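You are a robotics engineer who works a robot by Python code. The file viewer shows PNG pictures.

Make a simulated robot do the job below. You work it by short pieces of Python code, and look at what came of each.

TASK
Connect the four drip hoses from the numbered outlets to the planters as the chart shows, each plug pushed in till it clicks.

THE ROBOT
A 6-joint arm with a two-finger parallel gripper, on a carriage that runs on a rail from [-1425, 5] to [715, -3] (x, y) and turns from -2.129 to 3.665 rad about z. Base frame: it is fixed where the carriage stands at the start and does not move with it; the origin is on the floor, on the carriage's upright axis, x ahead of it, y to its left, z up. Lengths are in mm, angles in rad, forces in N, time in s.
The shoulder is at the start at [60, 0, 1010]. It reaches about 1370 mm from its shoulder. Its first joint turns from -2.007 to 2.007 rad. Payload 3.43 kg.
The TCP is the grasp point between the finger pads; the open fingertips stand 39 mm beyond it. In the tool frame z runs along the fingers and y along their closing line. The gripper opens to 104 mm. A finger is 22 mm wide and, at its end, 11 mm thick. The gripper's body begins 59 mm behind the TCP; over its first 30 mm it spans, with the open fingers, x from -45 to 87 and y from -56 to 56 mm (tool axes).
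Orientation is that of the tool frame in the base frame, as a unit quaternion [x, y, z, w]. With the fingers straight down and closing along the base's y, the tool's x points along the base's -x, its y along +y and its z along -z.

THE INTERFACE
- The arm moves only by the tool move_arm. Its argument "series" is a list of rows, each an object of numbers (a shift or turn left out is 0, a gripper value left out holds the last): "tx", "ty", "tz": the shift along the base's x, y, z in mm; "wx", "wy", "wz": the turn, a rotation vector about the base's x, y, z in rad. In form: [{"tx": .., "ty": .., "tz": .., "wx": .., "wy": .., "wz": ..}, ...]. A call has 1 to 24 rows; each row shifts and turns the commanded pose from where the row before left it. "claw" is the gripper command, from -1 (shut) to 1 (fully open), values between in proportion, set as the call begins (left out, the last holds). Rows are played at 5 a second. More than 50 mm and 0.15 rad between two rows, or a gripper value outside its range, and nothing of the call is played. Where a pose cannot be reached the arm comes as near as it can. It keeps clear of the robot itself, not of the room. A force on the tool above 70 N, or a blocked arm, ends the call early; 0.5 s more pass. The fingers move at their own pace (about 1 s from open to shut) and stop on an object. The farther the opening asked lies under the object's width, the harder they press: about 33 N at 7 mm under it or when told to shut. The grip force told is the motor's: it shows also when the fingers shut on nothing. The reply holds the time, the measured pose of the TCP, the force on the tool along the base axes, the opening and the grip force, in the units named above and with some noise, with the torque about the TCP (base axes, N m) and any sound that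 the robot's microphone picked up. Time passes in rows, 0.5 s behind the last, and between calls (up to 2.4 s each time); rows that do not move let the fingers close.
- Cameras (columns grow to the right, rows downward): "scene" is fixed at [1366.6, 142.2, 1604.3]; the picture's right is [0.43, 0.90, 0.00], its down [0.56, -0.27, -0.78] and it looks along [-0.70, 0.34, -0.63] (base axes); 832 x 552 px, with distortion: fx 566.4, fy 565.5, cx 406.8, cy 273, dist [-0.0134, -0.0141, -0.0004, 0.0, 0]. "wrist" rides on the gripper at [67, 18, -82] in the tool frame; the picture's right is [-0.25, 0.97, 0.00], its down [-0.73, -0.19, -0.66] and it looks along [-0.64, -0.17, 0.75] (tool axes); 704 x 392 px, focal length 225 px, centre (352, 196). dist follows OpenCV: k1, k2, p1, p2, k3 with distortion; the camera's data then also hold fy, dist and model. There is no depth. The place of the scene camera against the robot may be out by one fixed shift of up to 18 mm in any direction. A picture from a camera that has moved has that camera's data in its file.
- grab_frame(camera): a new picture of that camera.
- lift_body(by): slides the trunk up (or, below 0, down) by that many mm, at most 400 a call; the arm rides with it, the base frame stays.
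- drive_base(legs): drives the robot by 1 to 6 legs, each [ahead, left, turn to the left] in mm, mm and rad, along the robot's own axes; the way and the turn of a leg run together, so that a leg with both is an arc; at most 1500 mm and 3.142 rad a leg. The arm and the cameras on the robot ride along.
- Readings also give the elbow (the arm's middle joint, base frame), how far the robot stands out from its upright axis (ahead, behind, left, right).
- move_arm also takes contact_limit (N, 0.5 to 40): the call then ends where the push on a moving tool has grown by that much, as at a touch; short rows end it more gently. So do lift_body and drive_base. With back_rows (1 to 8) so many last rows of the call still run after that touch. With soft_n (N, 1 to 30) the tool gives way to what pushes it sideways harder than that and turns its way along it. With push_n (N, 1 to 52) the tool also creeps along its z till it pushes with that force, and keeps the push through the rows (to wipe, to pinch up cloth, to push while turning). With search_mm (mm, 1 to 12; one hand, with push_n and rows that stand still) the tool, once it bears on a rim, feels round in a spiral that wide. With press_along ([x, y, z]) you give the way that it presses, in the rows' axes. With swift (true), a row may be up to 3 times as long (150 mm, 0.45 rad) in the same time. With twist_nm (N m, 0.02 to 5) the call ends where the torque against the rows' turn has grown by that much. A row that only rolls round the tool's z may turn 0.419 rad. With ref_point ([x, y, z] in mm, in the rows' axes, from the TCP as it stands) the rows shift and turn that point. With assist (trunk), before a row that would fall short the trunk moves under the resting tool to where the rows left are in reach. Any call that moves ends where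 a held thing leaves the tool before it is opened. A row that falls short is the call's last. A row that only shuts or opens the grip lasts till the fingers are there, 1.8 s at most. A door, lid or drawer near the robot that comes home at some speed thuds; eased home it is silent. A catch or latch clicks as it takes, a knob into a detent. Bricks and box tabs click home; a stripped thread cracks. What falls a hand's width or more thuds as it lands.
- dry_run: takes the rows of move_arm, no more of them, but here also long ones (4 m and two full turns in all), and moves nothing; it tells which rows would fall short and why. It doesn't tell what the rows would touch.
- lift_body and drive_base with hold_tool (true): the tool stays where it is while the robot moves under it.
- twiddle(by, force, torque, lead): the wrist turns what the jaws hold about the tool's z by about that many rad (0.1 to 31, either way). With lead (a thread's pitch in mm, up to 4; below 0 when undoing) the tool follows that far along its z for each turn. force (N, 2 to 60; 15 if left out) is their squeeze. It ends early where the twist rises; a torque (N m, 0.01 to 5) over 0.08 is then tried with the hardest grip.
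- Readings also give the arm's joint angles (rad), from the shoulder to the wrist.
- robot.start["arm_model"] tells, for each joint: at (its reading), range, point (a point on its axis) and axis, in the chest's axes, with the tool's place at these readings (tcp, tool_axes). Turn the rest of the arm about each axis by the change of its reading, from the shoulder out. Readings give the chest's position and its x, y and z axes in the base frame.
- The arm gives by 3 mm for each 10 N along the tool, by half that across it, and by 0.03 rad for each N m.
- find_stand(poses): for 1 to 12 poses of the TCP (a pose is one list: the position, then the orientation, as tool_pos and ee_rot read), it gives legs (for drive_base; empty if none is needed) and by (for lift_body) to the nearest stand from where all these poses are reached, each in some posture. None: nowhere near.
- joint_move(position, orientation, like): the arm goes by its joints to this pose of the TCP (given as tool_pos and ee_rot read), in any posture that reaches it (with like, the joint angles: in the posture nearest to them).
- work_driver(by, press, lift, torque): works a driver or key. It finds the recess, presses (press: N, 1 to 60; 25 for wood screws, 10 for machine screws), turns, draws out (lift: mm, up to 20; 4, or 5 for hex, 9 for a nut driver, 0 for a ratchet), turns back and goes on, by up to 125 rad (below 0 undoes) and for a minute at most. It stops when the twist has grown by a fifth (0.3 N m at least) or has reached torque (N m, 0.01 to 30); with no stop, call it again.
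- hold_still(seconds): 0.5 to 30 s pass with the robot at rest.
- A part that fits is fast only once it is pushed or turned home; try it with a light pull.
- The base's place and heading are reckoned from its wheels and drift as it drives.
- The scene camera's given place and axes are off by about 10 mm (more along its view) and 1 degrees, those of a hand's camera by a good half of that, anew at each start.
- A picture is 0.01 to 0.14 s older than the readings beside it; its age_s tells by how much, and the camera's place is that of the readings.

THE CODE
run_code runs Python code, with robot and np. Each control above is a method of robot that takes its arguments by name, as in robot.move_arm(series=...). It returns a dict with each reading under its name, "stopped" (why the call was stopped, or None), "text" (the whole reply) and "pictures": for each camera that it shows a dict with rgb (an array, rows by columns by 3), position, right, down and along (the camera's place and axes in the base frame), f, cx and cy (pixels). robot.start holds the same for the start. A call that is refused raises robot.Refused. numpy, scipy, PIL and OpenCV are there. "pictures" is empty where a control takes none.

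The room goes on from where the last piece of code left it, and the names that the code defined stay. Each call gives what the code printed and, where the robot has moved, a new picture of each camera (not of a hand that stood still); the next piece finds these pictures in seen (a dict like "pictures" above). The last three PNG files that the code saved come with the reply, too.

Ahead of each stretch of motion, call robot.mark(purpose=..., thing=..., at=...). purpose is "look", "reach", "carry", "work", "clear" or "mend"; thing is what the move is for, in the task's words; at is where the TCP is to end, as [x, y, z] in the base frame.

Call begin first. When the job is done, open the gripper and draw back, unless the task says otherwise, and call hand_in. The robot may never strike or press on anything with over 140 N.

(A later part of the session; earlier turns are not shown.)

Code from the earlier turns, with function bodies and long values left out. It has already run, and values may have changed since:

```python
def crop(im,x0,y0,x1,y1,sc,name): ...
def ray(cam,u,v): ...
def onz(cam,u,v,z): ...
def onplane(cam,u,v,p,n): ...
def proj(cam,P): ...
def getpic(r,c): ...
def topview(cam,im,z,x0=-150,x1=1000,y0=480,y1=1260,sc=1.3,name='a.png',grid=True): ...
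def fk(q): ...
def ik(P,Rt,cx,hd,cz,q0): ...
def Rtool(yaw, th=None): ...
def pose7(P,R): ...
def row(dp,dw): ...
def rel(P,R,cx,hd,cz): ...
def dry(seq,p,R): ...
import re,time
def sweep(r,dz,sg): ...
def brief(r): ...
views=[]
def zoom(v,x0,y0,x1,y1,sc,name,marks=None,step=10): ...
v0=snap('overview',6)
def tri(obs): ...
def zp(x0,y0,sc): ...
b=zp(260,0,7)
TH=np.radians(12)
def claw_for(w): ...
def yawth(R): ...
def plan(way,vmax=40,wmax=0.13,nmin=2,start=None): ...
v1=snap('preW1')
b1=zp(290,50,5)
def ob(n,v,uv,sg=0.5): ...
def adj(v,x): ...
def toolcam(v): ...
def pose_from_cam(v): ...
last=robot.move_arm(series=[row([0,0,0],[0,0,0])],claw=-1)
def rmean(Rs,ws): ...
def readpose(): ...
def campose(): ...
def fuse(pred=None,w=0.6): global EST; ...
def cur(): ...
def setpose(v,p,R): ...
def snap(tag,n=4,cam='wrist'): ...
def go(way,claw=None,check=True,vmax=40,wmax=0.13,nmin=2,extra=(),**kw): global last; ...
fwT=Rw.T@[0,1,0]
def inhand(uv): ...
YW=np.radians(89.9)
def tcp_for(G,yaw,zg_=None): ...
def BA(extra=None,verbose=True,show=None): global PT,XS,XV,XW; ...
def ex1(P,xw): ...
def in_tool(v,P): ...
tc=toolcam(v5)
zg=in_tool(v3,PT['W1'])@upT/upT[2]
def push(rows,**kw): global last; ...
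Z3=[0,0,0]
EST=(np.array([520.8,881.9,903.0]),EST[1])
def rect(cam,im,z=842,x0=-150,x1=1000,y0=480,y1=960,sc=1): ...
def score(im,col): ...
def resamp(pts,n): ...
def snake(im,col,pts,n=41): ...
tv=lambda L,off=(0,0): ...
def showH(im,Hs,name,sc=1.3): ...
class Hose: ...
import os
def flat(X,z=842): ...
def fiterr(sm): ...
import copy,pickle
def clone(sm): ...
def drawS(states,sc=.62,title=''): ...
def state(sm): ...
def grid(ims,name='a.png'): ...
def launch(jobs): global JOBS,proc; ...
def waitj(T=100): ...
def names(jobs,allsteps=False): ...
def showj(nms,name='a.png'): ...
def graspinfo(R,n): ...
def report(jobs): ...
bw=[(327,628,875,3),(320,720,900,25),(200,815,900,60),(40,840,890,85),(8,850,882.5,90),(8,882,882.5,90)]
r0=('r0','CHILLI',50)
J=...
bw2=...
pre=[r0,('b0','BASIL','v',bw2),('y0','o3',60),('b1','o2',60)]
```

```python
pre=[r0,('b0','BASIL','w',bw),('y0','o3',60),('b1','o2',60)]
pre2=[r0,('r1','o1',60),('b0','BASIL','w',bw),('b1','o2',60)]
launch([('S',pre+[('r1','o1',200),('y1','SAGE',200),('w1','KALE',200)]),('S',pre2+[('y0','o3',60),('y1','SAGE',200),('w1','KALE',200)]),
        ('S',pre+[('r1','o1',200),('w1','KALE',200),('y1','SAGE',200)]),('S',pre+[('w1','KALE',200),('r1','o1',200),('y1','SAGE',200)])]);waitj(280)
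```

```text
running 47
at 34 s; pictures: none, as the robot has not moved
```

```python
waitj(280);report(JOBS);showj([n for n in names(JOBS,True) if n.count('_')>=5])
```

```text
done ['S_r0CHILLI50_b0BASILw_y0o360_b1o260_r1o1200_y1SAGE200_w1KALE200', 'S_r0CHILLI50_r1o160_b0BASILw_b1o260_y0o360_y1SAGE200_w1KALE200', 'S_r0CHILLI50_b0BASILw_y0o360_b1o260_r1o1200_w1KALE200_y1SAGE200', 'S_r0CHILLI50_b0BASILw_y0o360_b1o260_w1KALE200_r1o1200_y1SAGE200']

---
   BASIL w b0: P=[315. 627. 847.] yaw=2 pitch=1 clr=32
   o3 60 y0: P=[265. 781. 847.] yaw=-0 pitch=1 clr=31
   o2 60 b1: P=[328. 566. 847.] yaw=-2 pitch=1 clr=41
   o1 200 r1: P=[522. 584. 847.] yaw=177 pitch=1 clr=7
   SAGE 200 y1: P=[510. 626. 847.] yaw=-7 pitch=3 clr=26
   KALE 200 w1: P=[500. 740. 847.] yaw=-174 pitch=1 clr=-4
---
   o1 60 r1: P=[522. 584. 847.] yaw=177 pitch=1 clr=43
   BASIL w b0: P=[315. 627. 847.] yaw=2 pitch=1 clr=32
   o2 60 b1: P=[328. 566. 847.] yaw=-2 pitch=1 clr=41
   o3 60 y0: P=[265. 781. 847.] yaw=-0 pitch=1 clr=31
   SAGE 200 y1: P=[324. 714. 847.] yaw=45 pitch=1 clr=-4
   KALE 200 w1: P=[489. 718. 847.] yaw=-166 pitch=1 clr=11
---
   BASIL w b0: P=[315. 627. 847.] yaw=2 pitch=1 clr=32
   o3 60 y0: P=[265. 781. 847.] yaw=-0 pitch=1 clr=31
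   o2 60 b1: P=[328. 566. 847.] yaw=-2 pitch=1 clr=41
   o1 200 r1: P=[522. 584. 847.] yaw=177 pitch=1 clr=7
   KALE 200 w1: P=[489. 718. 847.] yaw=-166 pitch=1 clr=43
   SAGE 200 y1: P=[505. 638. 854.] yaw=0 pitch=5 clr=-4
---
   BASIL w b0: P=[315. 627. 847.] yaw=2 pitch=1 clr=32
   o3 60 y0: P=[265. 781. 847.] yaw=-0 pitch=1 clr=31
   o2 60 b1: P=[328. 566. 847.] yaw=-2 pitch=1 clr=41
   KALE 200 w1: P=[489. 718. 847.] yaw=-166 pitch=1 clr=43
   o1 200 r1: P=[504. 589. 847.] yaw=178 pitch=1 clr=2
   SAGE 200 y1: P=[510. 624. 847.] yaw=-7 pitch=3 clr=25
at 34 s; pictures: a.png, b.png
```

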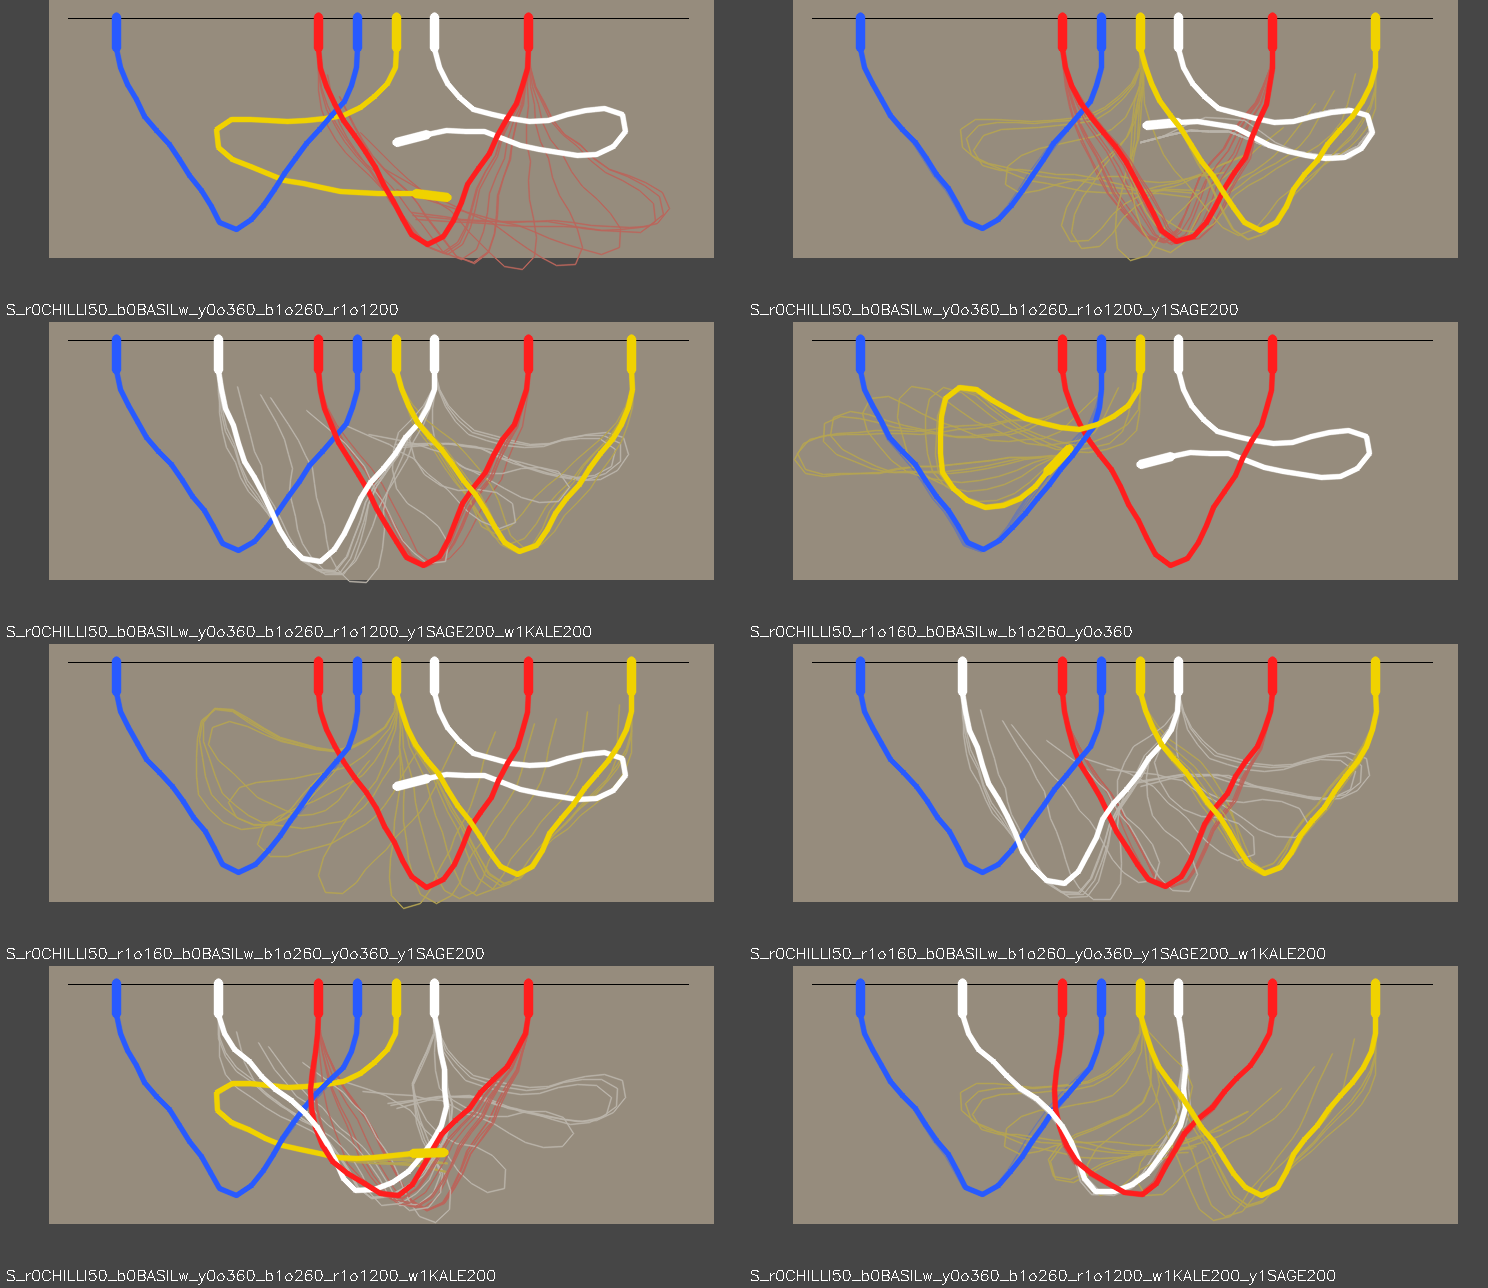

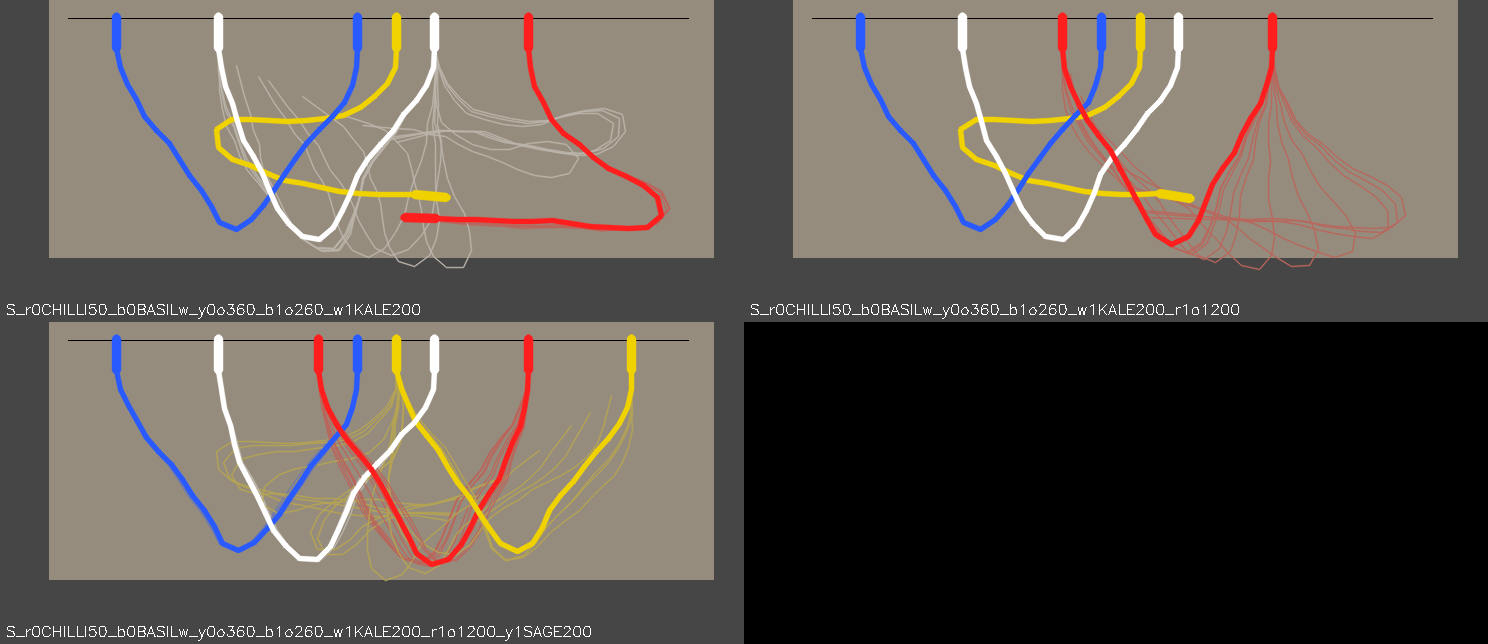

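```python
ZAX=846.4
c=adj(v1,XW+XV['preW1']);t_=onz(c,*b1(966,640),ZAX);e_=onz(c,*b1(1093,468),ZAX);print(t_,e_,np.linalg.norm(t_-e_),np.degrees(np.arctan2(*(t_-e_)[1::-1]))%360)
c=adj(v0,XW+XV['overview']);t_=onz(c,*b(541,575),ZAX);e_=onz(c,*b(320,697),ZAX);print(t_,e_,np.linalg.norm(t_-e_),np.degrees(np.arctan2(*(t_-e_)[1::-1]))%360)
for x1 in (660,673,685,695,705,720,173,150,135,120):
    print(x1,dry([tcp_for([x1,845,882.3],YW),tcp_for([x1,886,882.3],YW)],*cur())['text'][:90])
r0h=lambda h,k:('r0','CHILLI',f'{h}k{k}',[(472,621,846+.5*h,184),(520,690,846+h,160),(620,790-k,846+h,120),(673,825,882.5+.45*(h-36),92),(673,850,882.5,90),(673,882,882.5,90)])
launch([('S',[r0h(h,k)]) for h,k in ((60,0),(60,-30),(110,0),(110,-30))]);waitj(200);showj(names(JOBS))
for n in names(JOBS): print(graspinfo(pickle.load(open(f'sim/{n}.pkl','rb')),'r1'))
```

```text
[436.7 616.3 846.4] [485.7 623.  846.4] 49.432146217304506 187.8361623805305
[433.4 615.1 846.4] [485.6 623.4 846.4] 52.83365829738894 189.01980279454435
660 would fall short: row 1, 2 (row 1: the arm would meet the robot's body; short by 88.0 mm a
673 would fall short: row 1, 2 (row 1: the arm would meet the robot's body; short by 100.0 mm 
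685 would fall short: row 1, 2 (row 1: the arm would meet the robot's body; short by 113.0 mm 
695 would fall short: row 1, 2 (row 1: the arm would meet the robot's body; short by 122.0 mm 
705 would fall short: row 1, 2 (row 1: the arm would meet the robot's body; short by 132.0 mm 
720 would fall short: row 1, 2 (row 1: the arm would meet the robot's body; short by 147.0 mm 
173 would fall short: row 1, 2 (row 1: the arm would meet the robot's body; short by 89.0 mm a
150 would fall short: row 1, 2 (row 1: the arm would meet the robot's body; short by 112.0 mm 
135 would fall short: row 1, 2 (row 1: the arm would meet the robot's body; short by 127.0 mm 
120 would fall short: row 1, 2 (row 1: the arm would meet the robot's body; short by 143.0 mm 
done ['S_r0CHILLI60k0', 'S_r0CHILLI60k-30', 'S_r0CHILLI110k0', 'S_r0CHILLI110k-30']

r1: P=[509. 579. 847.] yaw=-179 pitch=1 clr=43
r1: P=[502. 576. 847.] yaw=-178 pitch=1 clr=43
r1: P=[500. 575. 847.] yaw=-176 pitch=1 clr=43
r1: P=[492. 572. 847.] yaw=-176 pitch=1 clr=43
at 34 s; pictures: scene, wrist, a.png
```

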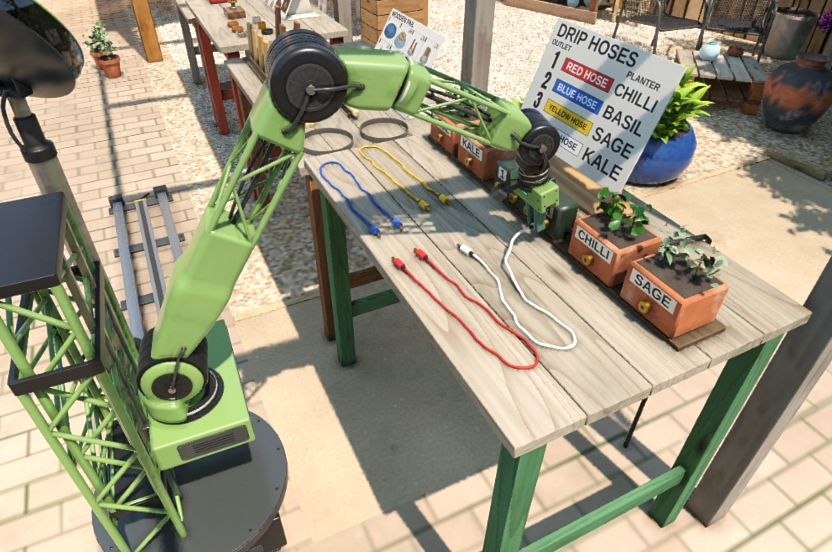

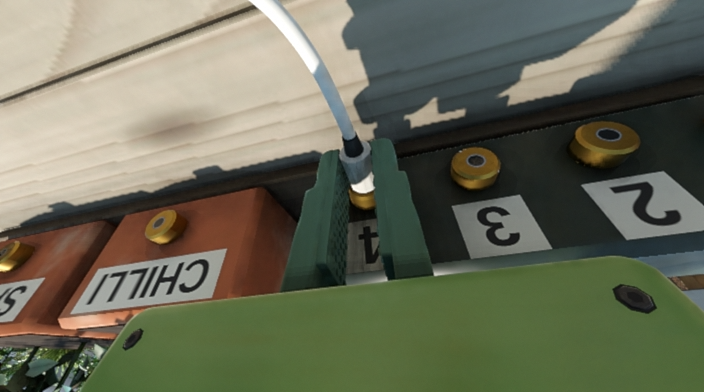

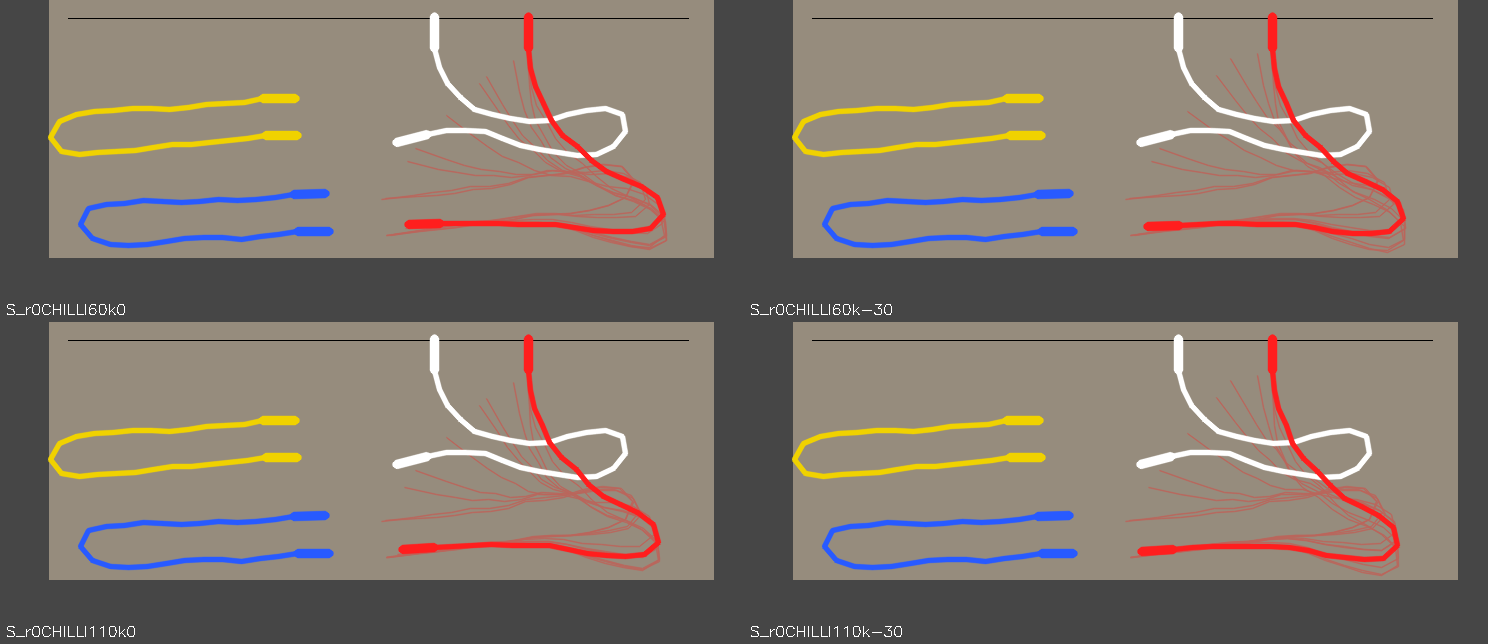

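```python
print(dry([tcp_for([673,845,882.3],YW),tcp_for([673,886,882.3],YW)],*cur())['text'])
print(dry([tcp_for([600,845,882.3],YW)],*cur())['text'])
print(robot.find_stand(poses=[pose7(*tcp_for([673,886,882.3],YW)),pose7(*tcp_for([464,620,846],np.radians(188)))])['text'])
hd=1.521;sh=np.array([375.2+60*np.cos(hd),-1+60*np.sin(hd)])
def sweep2(r,z,sg):
    seq=[(np.array([*(sh+r*np.array([np.cos(hd+sg*a_),np.sin(hd+sg*a_)])),z]),Rtool(hd+sg*a_)) for a_ in np.arange(0.1,.45,0.015)]
    t=dry(seq,*cur())['text'];m=re.search(r'row (\d+)',t)
    return round(.1+(int(m.group(1))-2)*0.015,3) if m else 'all'
for r_,z in ((820,903),(650,870),(500,870),(750,1080)): print(r_,z,sweep2(r_,z,1),sweep2(r_,z,-1))
```

```text
would fall short: row 1, 2 (row 1: the arm would meet the robot's body; short by 100.0 mm and 0.0 rad; the last pose is in reach with the trunk moved by 250.0 mm; with assist the robot looks for a place from which the rows are in reach)
would fall short: row 1 (row 1: the arm would meet the robot's body; short by 31.0 mm and 0.0 rad; the last pose is in reach with the trunk moved by 250.0 mm; with assist the robot looks for a place from which the rows are in reach)
legs: [[4.8, -104.8, 0.0]]
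by: 0.0
820 903 0.205 0.205
650 870 0.205 0.205
500 870 0.205 0.205
750 1080 0.205 0.205
at 34 s; pictures: scene, wrist
```

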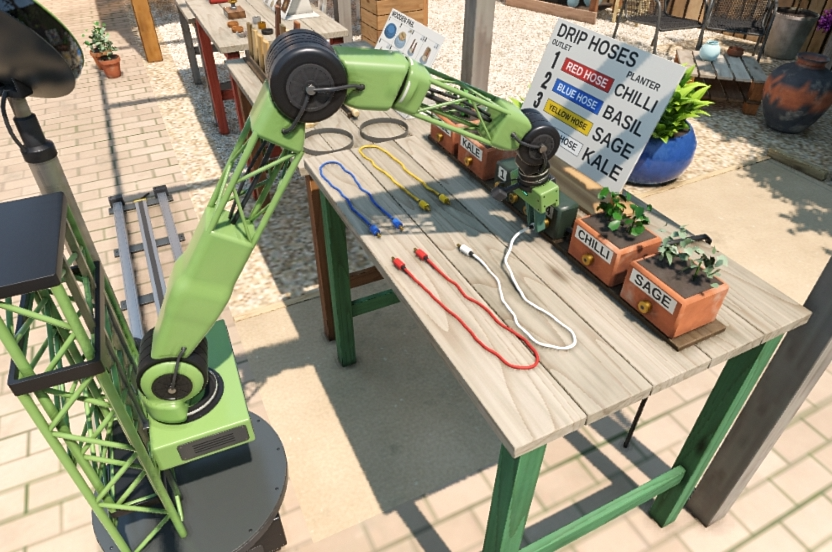

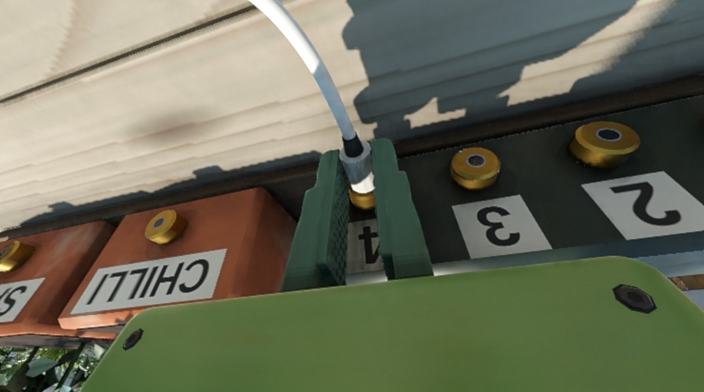

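```python
ZG=21.9
def grasp_pose(G,yaw,up=0):
    R=Rtool(yaw);return np.array(G,float)-R[:,2]*(ZG+up),R
def release(w=29):
    global last
    last=robot.move_arm(series=[row(Z3,Z3)],claw=claw_for(w));brief(last);fuse(cur())
yaw=np.radians(188.5);G=np.array([465.1,620.1,ZAX])
p,R=cur()
robot.mark(purpose='clear',thing='white hose plug',at=[float(x) for x in p-R[:,2]*45])
release()
robot.mark(purpose='reach',thing='red hose plug',at=[float(x) for x in grasp_pose(G,yaw)[0]])
p,R=cur()
go([(p-R[:,2]*32,R),(np.array([505,790,965.]),Rtool(np.radians(122))),(grasp_pose(G,yaw,72)[0]+[4,25,0],Rtool(np.radians(178))),grasp_pose(G,yaw,40)])
def plugview(tag,G,yaw,box=(290,60,450,200)):
    v=snap(tag);c=adj(v,XW);d=np.array([np.cos(yaw),np.sin(yaw),0])
    zoom(v,*box,7,'a.png',marks=[proj(c,G+d*t) for t in (31.3,15.3,-10.7,-20.7)]);return v,c,zp(box[0],box[1],7)
v,c,m=plugview('hovR1',G,yaw)
```

```text
{'time_s': 35.3, 'stopped': None, 'tool_pos': [519.6, 878.5, 903.4], 'ee_rot': [-0.702, 0.704, 0.076, 0.077], 'contact_force': [-0.5, 0.2, 0.2], 'width': 29.5, 'grip_force': 0.5, 'joint angles': [0.134, 0.471, 0.0, 1.56, 0.052, 0.897, -0.209], 'robot x, y, heading': [374.6, 0.3, 1.521], 'chest position': [375.6, -2.1, 681.7]}
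   ['mean force: [0.03, 0.02, -0.25]', 'moment: [-0.01, 0.0, 0.0]', "joints allow a turn about the tool's z of: [3.142, -2.793]"]
NOT RUN would fall short: row 12, 13, 14 (row 12: the arm would meet the robot's body; short by 7.0 mm and 0.052 rad; another posture of the arm reaches the last pose; with assist the robot looks for a place from which the rows are in reach)
at 35 s; pictures: scene, wrist, a.png
```

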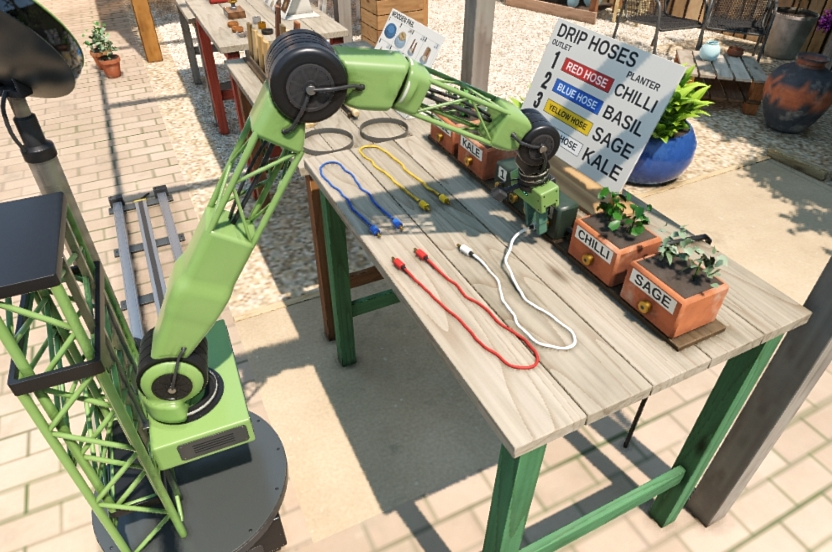

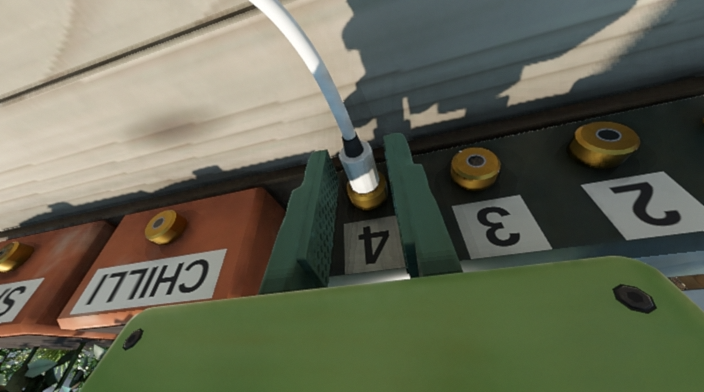

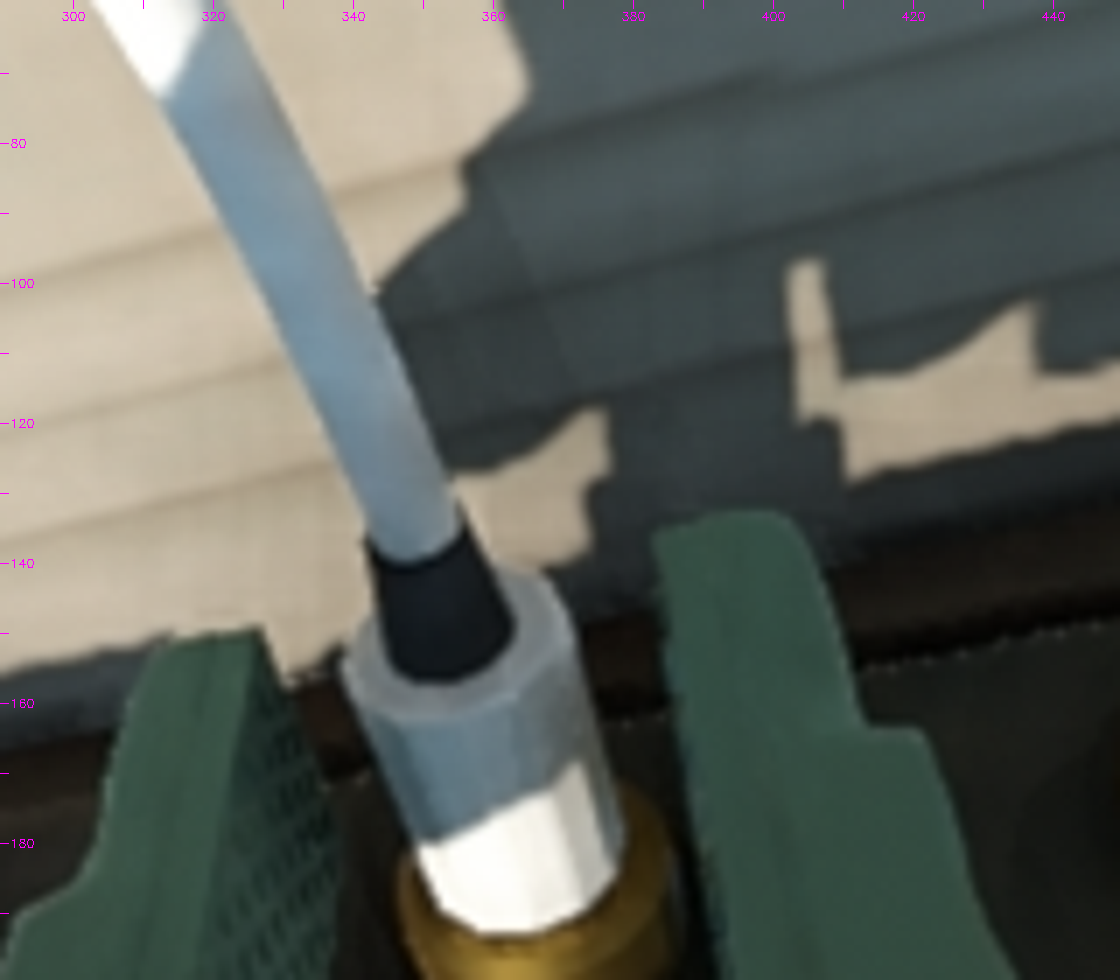

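```python
def j1(P,R,hd=None,cx=None):
    ch=np.array(last['chest position']);hd=last['robot x, y, heading'][2] if hd is None else hd
    cx=ch[0] if cx is None else cx
    w=P-R[:,2]*214.5;sh=np.array([cx+60*np.cos(hd),ch[1]+60*np.sin(hd)])
    return round(float(hd-np.arctan2(w[1]-sh[1],w[0]-sh[0])),3)
def grasp_pose(G,yaw,up=0):
    R=Rtool(yaw);return np.array(G,float)-R[:,2]*ZG+[0,0,up],R
views.pop()
print(j1(*cur()),j1(*grasp_pose(G,yaw)),j1(*grasp_pose(G,yaw,40)))
p,R=cur()
r=go([(p-R[:,2]*32,R),(np.array([503,790,965.]),Rtool(np.radians(122))),(grasp_pose(G,yaw,72)[0]+[3,25,0],Rtool(np.radians(178))),grasp_pose(G,yaw,40)])
if r: v,c,m=plugview('hovR1',G,yaw)
```

```text
0.131 0.183 0.183
{'time_s': 39.1, 'stopped': None, 'tool_pos': [469.8, 620.3, 910.7], 'ee_rot': [0.992, 0.072, -0.107, 0.007], 'contact_force': [0.0, -0.1, 0.4], 'width': 29.6, 'grip_force': 0.1, 'joint angles': [0.187, 0.199, 0.0, 1.988, 0.229, 1.044, -2.077], 'robot x, y, heading': [374.6, 0.3, 1.521], 'chest position': [375.6, -2.0, 681.7]}
   ['moment: [-0.01, 0.02, -0.01]', "joints allow a turn about the tool's z of: [5.061, -0.873]"]
   rows 16 est-target [-0.1  0.1  0.9] [ 0.  1. -2.] mrad
at 39 s; pictures: scene, wrist, a.png
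```

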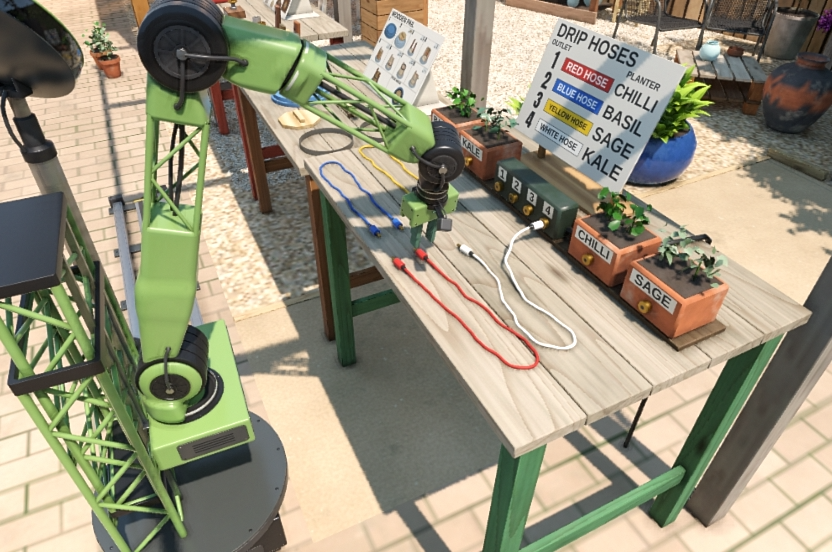

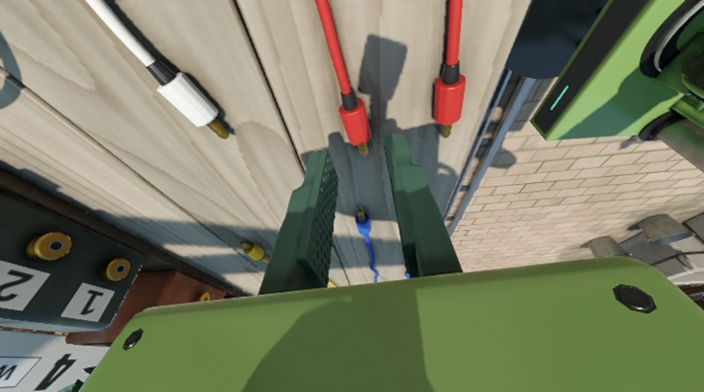

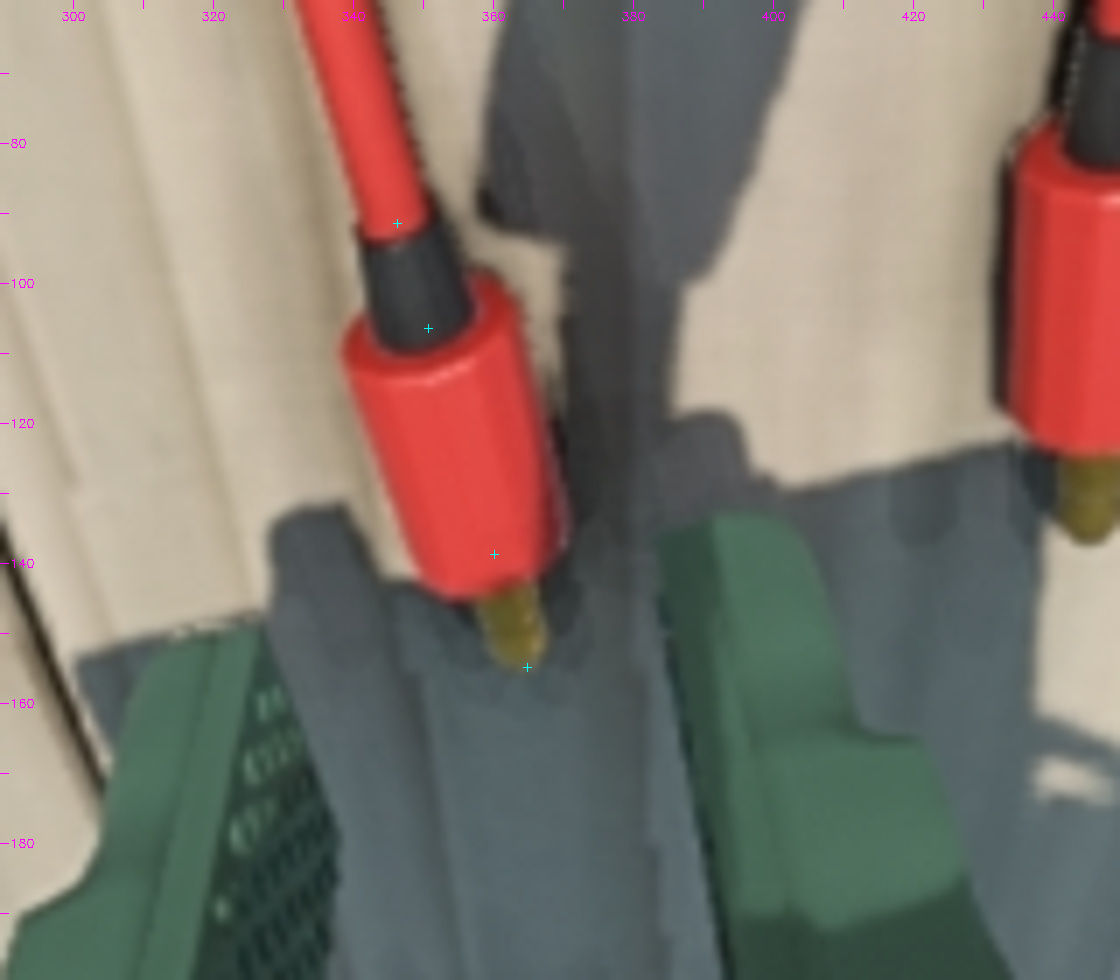

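```python
def plugfit(c,tipc,boot,z=None):
    z=ZAX if z is None else z
    t_=onz(c,*tipc,z);e_=onz(c,*boot,z);L=np.linalg.norm(t_-e_);d=(t_-e_)/L
    G=(t_+e_)/2+d*(20.7-24.3);yaw=np.arctan2(d[1],d[0])
    print('plug G',G,'yaw',round(np.degrees(yaw),1),'L',round(L,1));return G,yaw
G,yaw=plugfit(c,m(517,640),m(396,220))
def grab(G,yaw,tag,zoff=0.0):
    global last,zg,v,tc
    P,R=grasp_pose(G,yaw,zoff)
    if not go([(P,R)],vmax=14): return
    print('TCP z',EST[0][2])
    if last['stopped'] or last['contact_force'][2]>4: print('contact!');return
    last=robot.move_arm(series=[row(Z3,Z3)],claw=-1);brief(last);fuse(cur(),0.9)
    zg=(EST[0][2]-G[2])/np.cos(TH);v=snap(tag);tc=toolcam(v);print('zg',zg)
    zoom(v,290,100,450,230,7,'a.png',marks=[proj(tc,np.array([0,0,zg])+fwT*t) for t in (28,-20.7)])
grab(G,yaw,'heldR1')
```

```text
plug G [465.6 620.3 846.4] yaw -171.8 L 48.1
{'time_s': 40.3, 'stopped': None, 'tool_pos': [471.7, 621.1, 868.7], 'ee_rot': [0.992, 0.071, -0.106, 0.006], 'contact_force': [-0.2, -0.2, -0.9], 'width': 29.6, 'grip_force': 0.0, 'joint angles': [0.19, 0.234, 0.0, 2.044, 0.243, 0.958, -2.103], 'robot x, y, heading': [374.6, 0.3, 1.521], 'chest position': [375.6, -2.0, 681.7]}
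   ['moment: [0.01, 0.0, -0.01]', "joints allow a turn about the tool's z of: [5.061, -0.873]"]
   rows 4 est-target [ 0.7 -0.2  0.4] [ 1.  1. -0.] mrad
TCP z 868.2327999810094
{'time_s': 41.0, 'stopped': None, 'tool_pos': [471.7, 621.1, 868.7], 'ee_rot': [0.992, 0.071, -0.106, 0.006], 'contact_force': [0.3, -0.1, -0.3], 'width': 16.7, 'grip_force': 33.1, 'joint angles': [0.19, 0.234, 0.0, 2.044, 0.243, 0.958, -2.103], 'robot x, y, heading': [374.6, 0.3, 1.521], 'chest position': [375.6, -2.0, 681.7]}
   ['mean force: [0.3, 0.05, -0.02]', 'moment: [0.03, -0.01, -0.03]', "joints allow a turn about the tool's z of: [5.061, -0.873]"]
zg 22.378360582326053
at 41 s; pictures: scene, wrist, a.png
```

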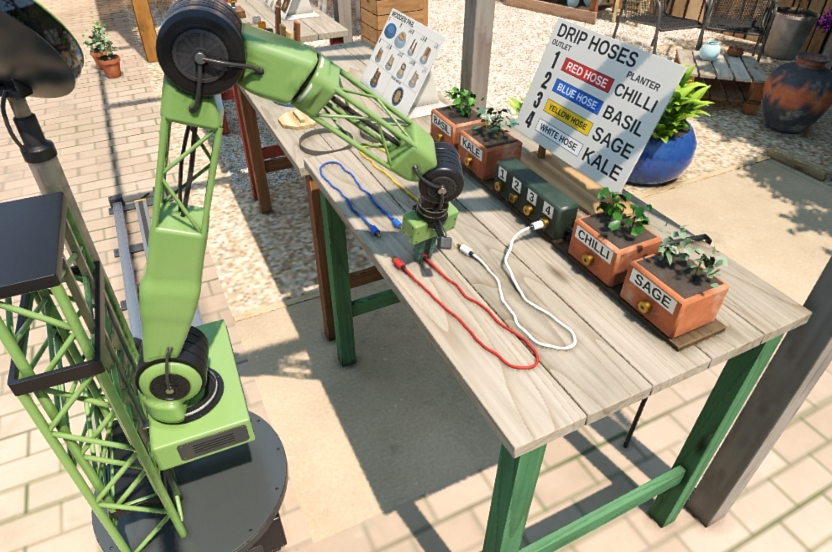

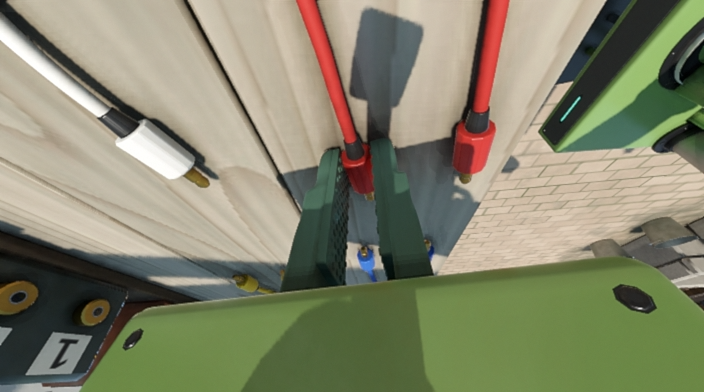

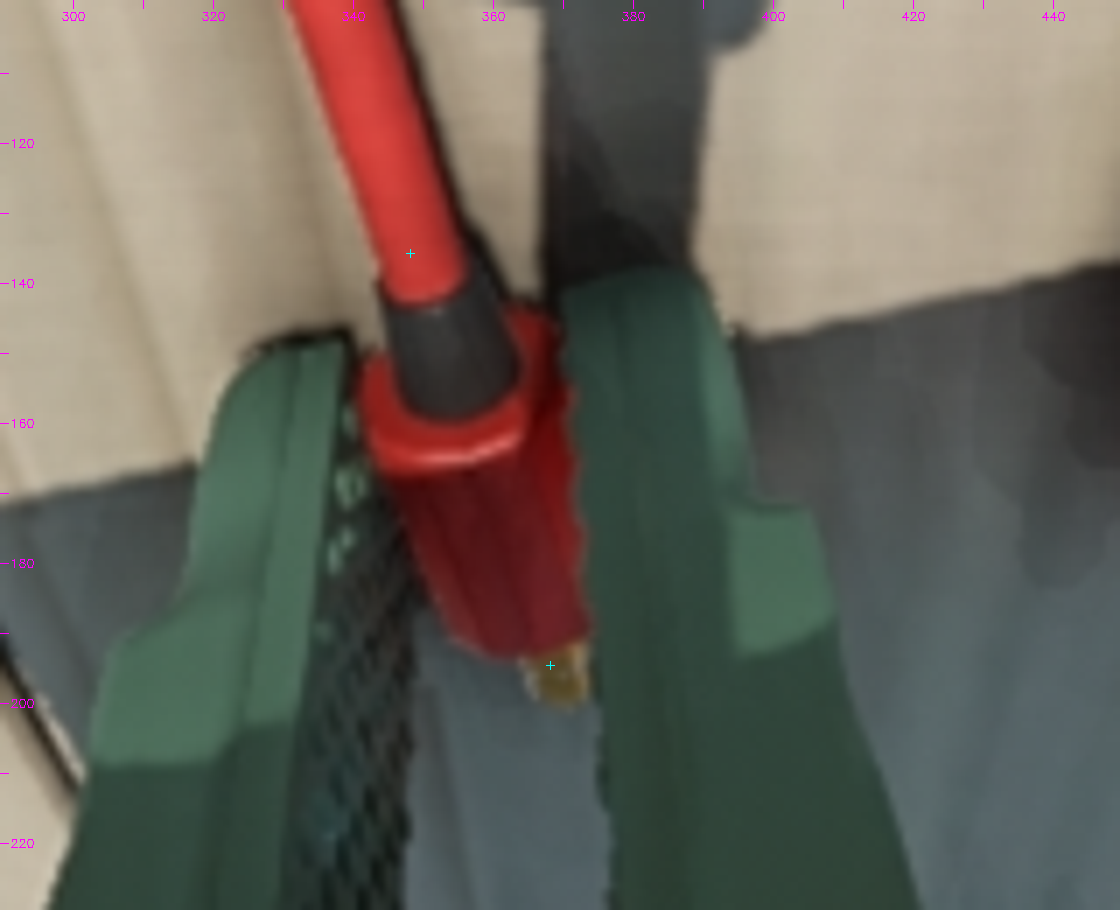

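```python
m=zp(290,100,7);print(inhand(m(558,680)),inhand(m(425,278)))
def turned(w,dh):
    ch=np.array(last['chest position'][:2]);c_,s_=np.cos(dh),np.sin(dh);q=np.array(w[:2])-ch
    return (ch[0]+c_*q[0]-s_*q[1],ch[1]+s_*q[0]+c_*q[1],w[2],w[3]+np.degrees(dh))
def wp(w): return tcp_for(w[:3],np.radians(w[3]))
A=[(466,626,880,186),(478,715,935,160),(520,822,935,118)]
Bt=turned(A[-1],-.15);print(Bt,[j1(*wp(w)) for w in A],j1(*wp((673,884,882,90)),hd=1.521-.15))
launch([('S',[('r0','CHILLI','A',A+[Bt,(670,830,900,93),(673,850,882.5,90),(673,882,882.5,90)])])]);waitj(200);showj(names(JOBS))
for n in names(JOBS): print(graspinfo(pickle.load(open(f'sim/{n}.pkl','rb')),'r1'))
```

```text
(array([-29.8,   0.3,  28.7]), array([-0.3, 30.5,  0. ])) (array([17.9,  0.4, 18.6]), array([ -0.4, -18.3,   0. ]))
(np.float64(641.5155648122102), np.float64(791.1685018901111), 935, np.float64(109.40563307303765)) [0.184, 0.174, 0.175] 0.152
done ['S_r0CHILLIA']

r1: P=[483. 574. 847.] yaw=175 pitch=1 clr=43
at 41 s; pictures: a.png
```

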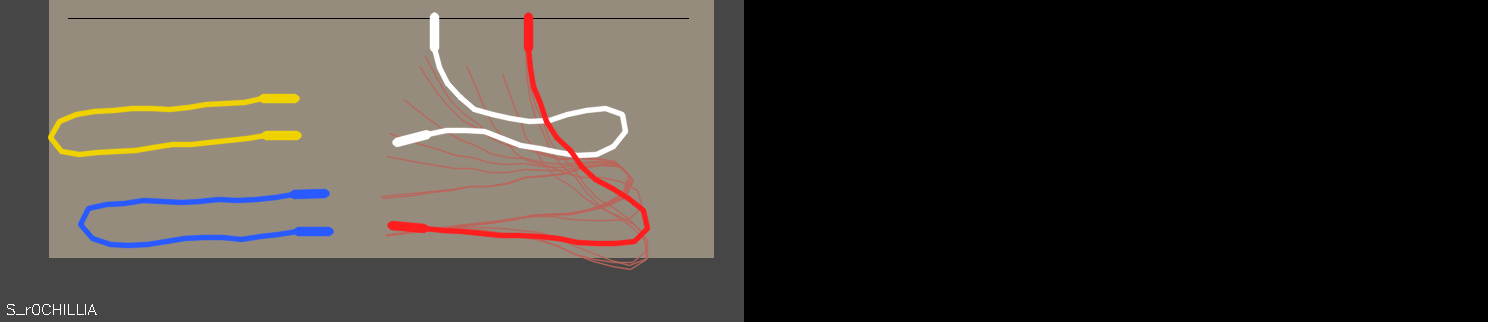

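```python
V={}
for nm,A in dict(B=[(466,626,875,186),(474,720,910,170),(505,830,912,142)],C=[(466,626,875,186),(480,720,905,150),(525,830,910,105)],D=[(466,626,875,186),(474,720,910,165),(513,835,912,128)],E=[(466,626,875,186),(470,720,910,180),(495,835,912,160)]).items():
    Bt=turned(A[-1],-.15);V[nm]=A+[Bt,(668,832,895,97),(673,850,882.5,90),(673,882,882.5,90)];print(nm,[j1(*wp(w)) for w in A])
launch([('S',[('r0','CHILLI',k,w)]) for k,w in V.items()]);waitj(200);showj(names(JOBS))
for n in names(JOBS):
    R_=pickle.load(open(f'sim/{n}.pkl','rb'));print(graspinfo(R_,'r1'),min(t['r'][:,1].min() for t in R_['tr']))
```

```text
B [0.184, 0.167, 0.169]
C [0.184, 0.172, 0.166]
D [0.184, 0.167, 0.17]
E [0.184, 0.16, 0.161]
done ['S_r0CHILLIB', 'S_r0CHILLIC', 'S_r0CHILLID', 'S_r0CHILLIE']

r1: P=[480. 572. 847.] yaw=180 pitch=1 clr=43 509.2643238802158
r1: P=[477. 571. 847.] yaw=174 pitch=1 clr=43 499.18717000927376
r1: P=[480. 572. 847.] yaw=178 pitch=1 clr=43 504.79563366100865
r1: P=[475. 571. 847.] yaw=-179 pitch=1 clr=43 510.1019190320335
at 41 s; pictures: a.png
```

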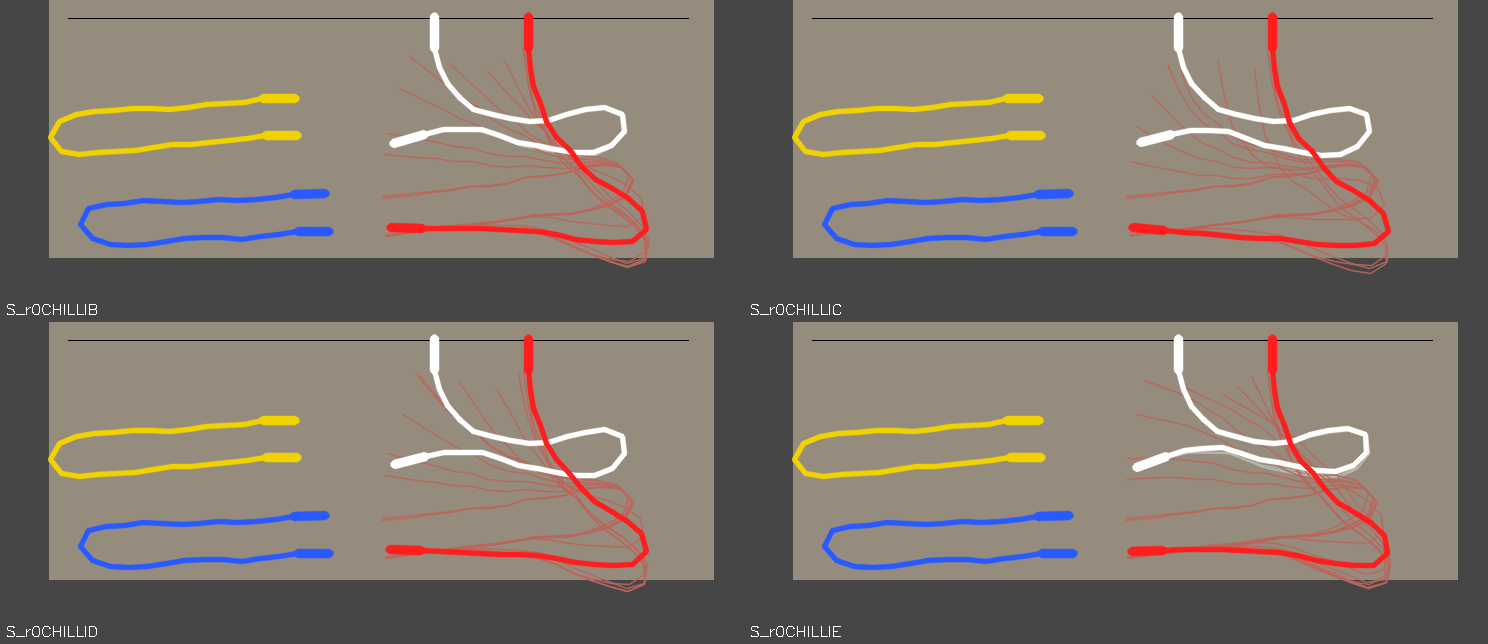

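```python
V={}
for nm,A,B in (('F',[(466,626,875,186),(478,735,912,168)],[(645,805,915,120)]),('G',[(466,626,875,186),(482,770,915,160)],[(648,820,912,118)])):
    Bt=turned(A[-1],-.15);V[nm]=A+[Bt]+B+[(671,838,892,94),(673,850,882.5,90),(673,882,882.5,90)];print(nm,[j1(*wp(w)) for w in A],Bt)
launch([('S',[('r0','CHILLI',k,w)]) for k,w in V.items()]);waitj(200);showj(names(JOBS))
for n in names(JOBS):
    R_=pickle.load(open(f'sim/{n}.pkl','rb'));print(graspinfo(R_,'r1'),min(t['r'][:,1].min() for t in R_['tr']))
```

```text
F [0.184, 0.168] (np.float64(586.9860620136933), np.float64(711.4218196735666), 912, np.float64(159.40563307303765))
G [0.184, 0.162] (np.float64(596.1714809620136), np.float64(745.4310548714336), 915, np.float64(151.40563307303765))
done ['S_r0CHILLIF', 'S_r0CHILLIG']

r1: P=[518. 588. 847.] yaw=172 pitch=1 clr=43 520.0520588544737
r1: P=[501. 582. 847.] yaw=175 pitch=1 clr=43 515.0311003220731
at 41 s; pictures: a.png
```

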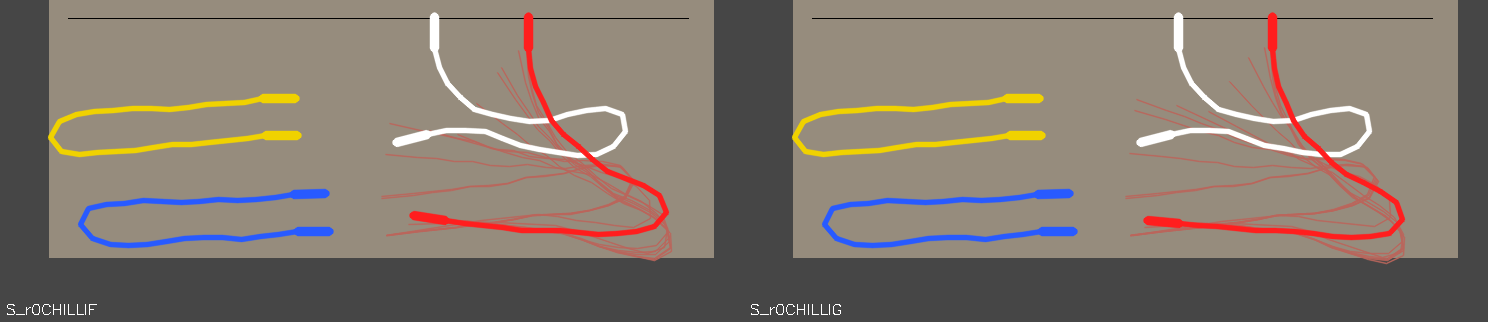

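```python
TIP=33.6
def turn(dh):
    global last
    last=robot.drive_base(legs=[[0,0,float(dh)]]);brief(last);fuse()
robot.mark(purpose='carry',thing='red hose plug to CHILLI',at=[673.3,875.0,904.0])
A=[(466,626,875,186),(474,720,912,170),(505,830,914,142)]
if go([wp(w) for w in A]):
    turn(-.155)
    v=snap('turnC');c=adj(v,XW);print(EST[0],np.degrees(yawth(EST[1])))
    zoom(v,60,100,420,330,4,'a.png',marks=[proj(c,PT[k]) for k in ('CHILLI','SAGE','o4')])
    zoom(v,344,100,704,330,4,'b.png',marks=[proj(c,PT[k]) for k in ('o1','o2','o3','o4')])
```

```text
{'time_s': 43.3, 'stopped': None, 'tool_pos': [509.7, 826.0, 935.7], 'ee_rot': [0.941, -0.323, -0.097, -0.036], 'contact_force': [-0.4, 0.5, -0.1], 'width': 17.0, 'grip_force': 32.8, 'joint angles': [0.171, 0.414, 0.0, 1.583, 0.215, 1.061, -1.227], 'robot x, y, heading': [374.6, 0.4, 1.521], 'chest position': [375.6, -2.1, 681.7]}
   ['moment: [-0.01, 0.01, -0.01]', "joints allow a turn about the tool's z of: [4.189, -1.745]"]
   rows 8 est-target [ 0.4 -0.6 -0.1] [ 1. -2.  0.] mrad
{'time_s': 44.5, 'stopped': None, 'tool_pos': [635.7, 794.9, 936.3], 'ee_rot': [0.913, -0.394, -0.094, -0.042], 'contact_force': [0.0, 0.3, -0.6], 'width': 17.0, 'grip_force': 32.5, 'joint angles': [0.171, 0.414, 0.0, 1.583, 0.215, 1.061, -1.227], 'robot x, y, heading': [373.9, -0.7, 1.367], 'chest position': [375.6, -2.0, 681.7]}
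   ['moment: [0.02, 0.03, -0.02]']
[635.2 795.2 936.3] [133.3  11.8]
at 45 s; pictures: scene, wrist, a.png, b.png
```

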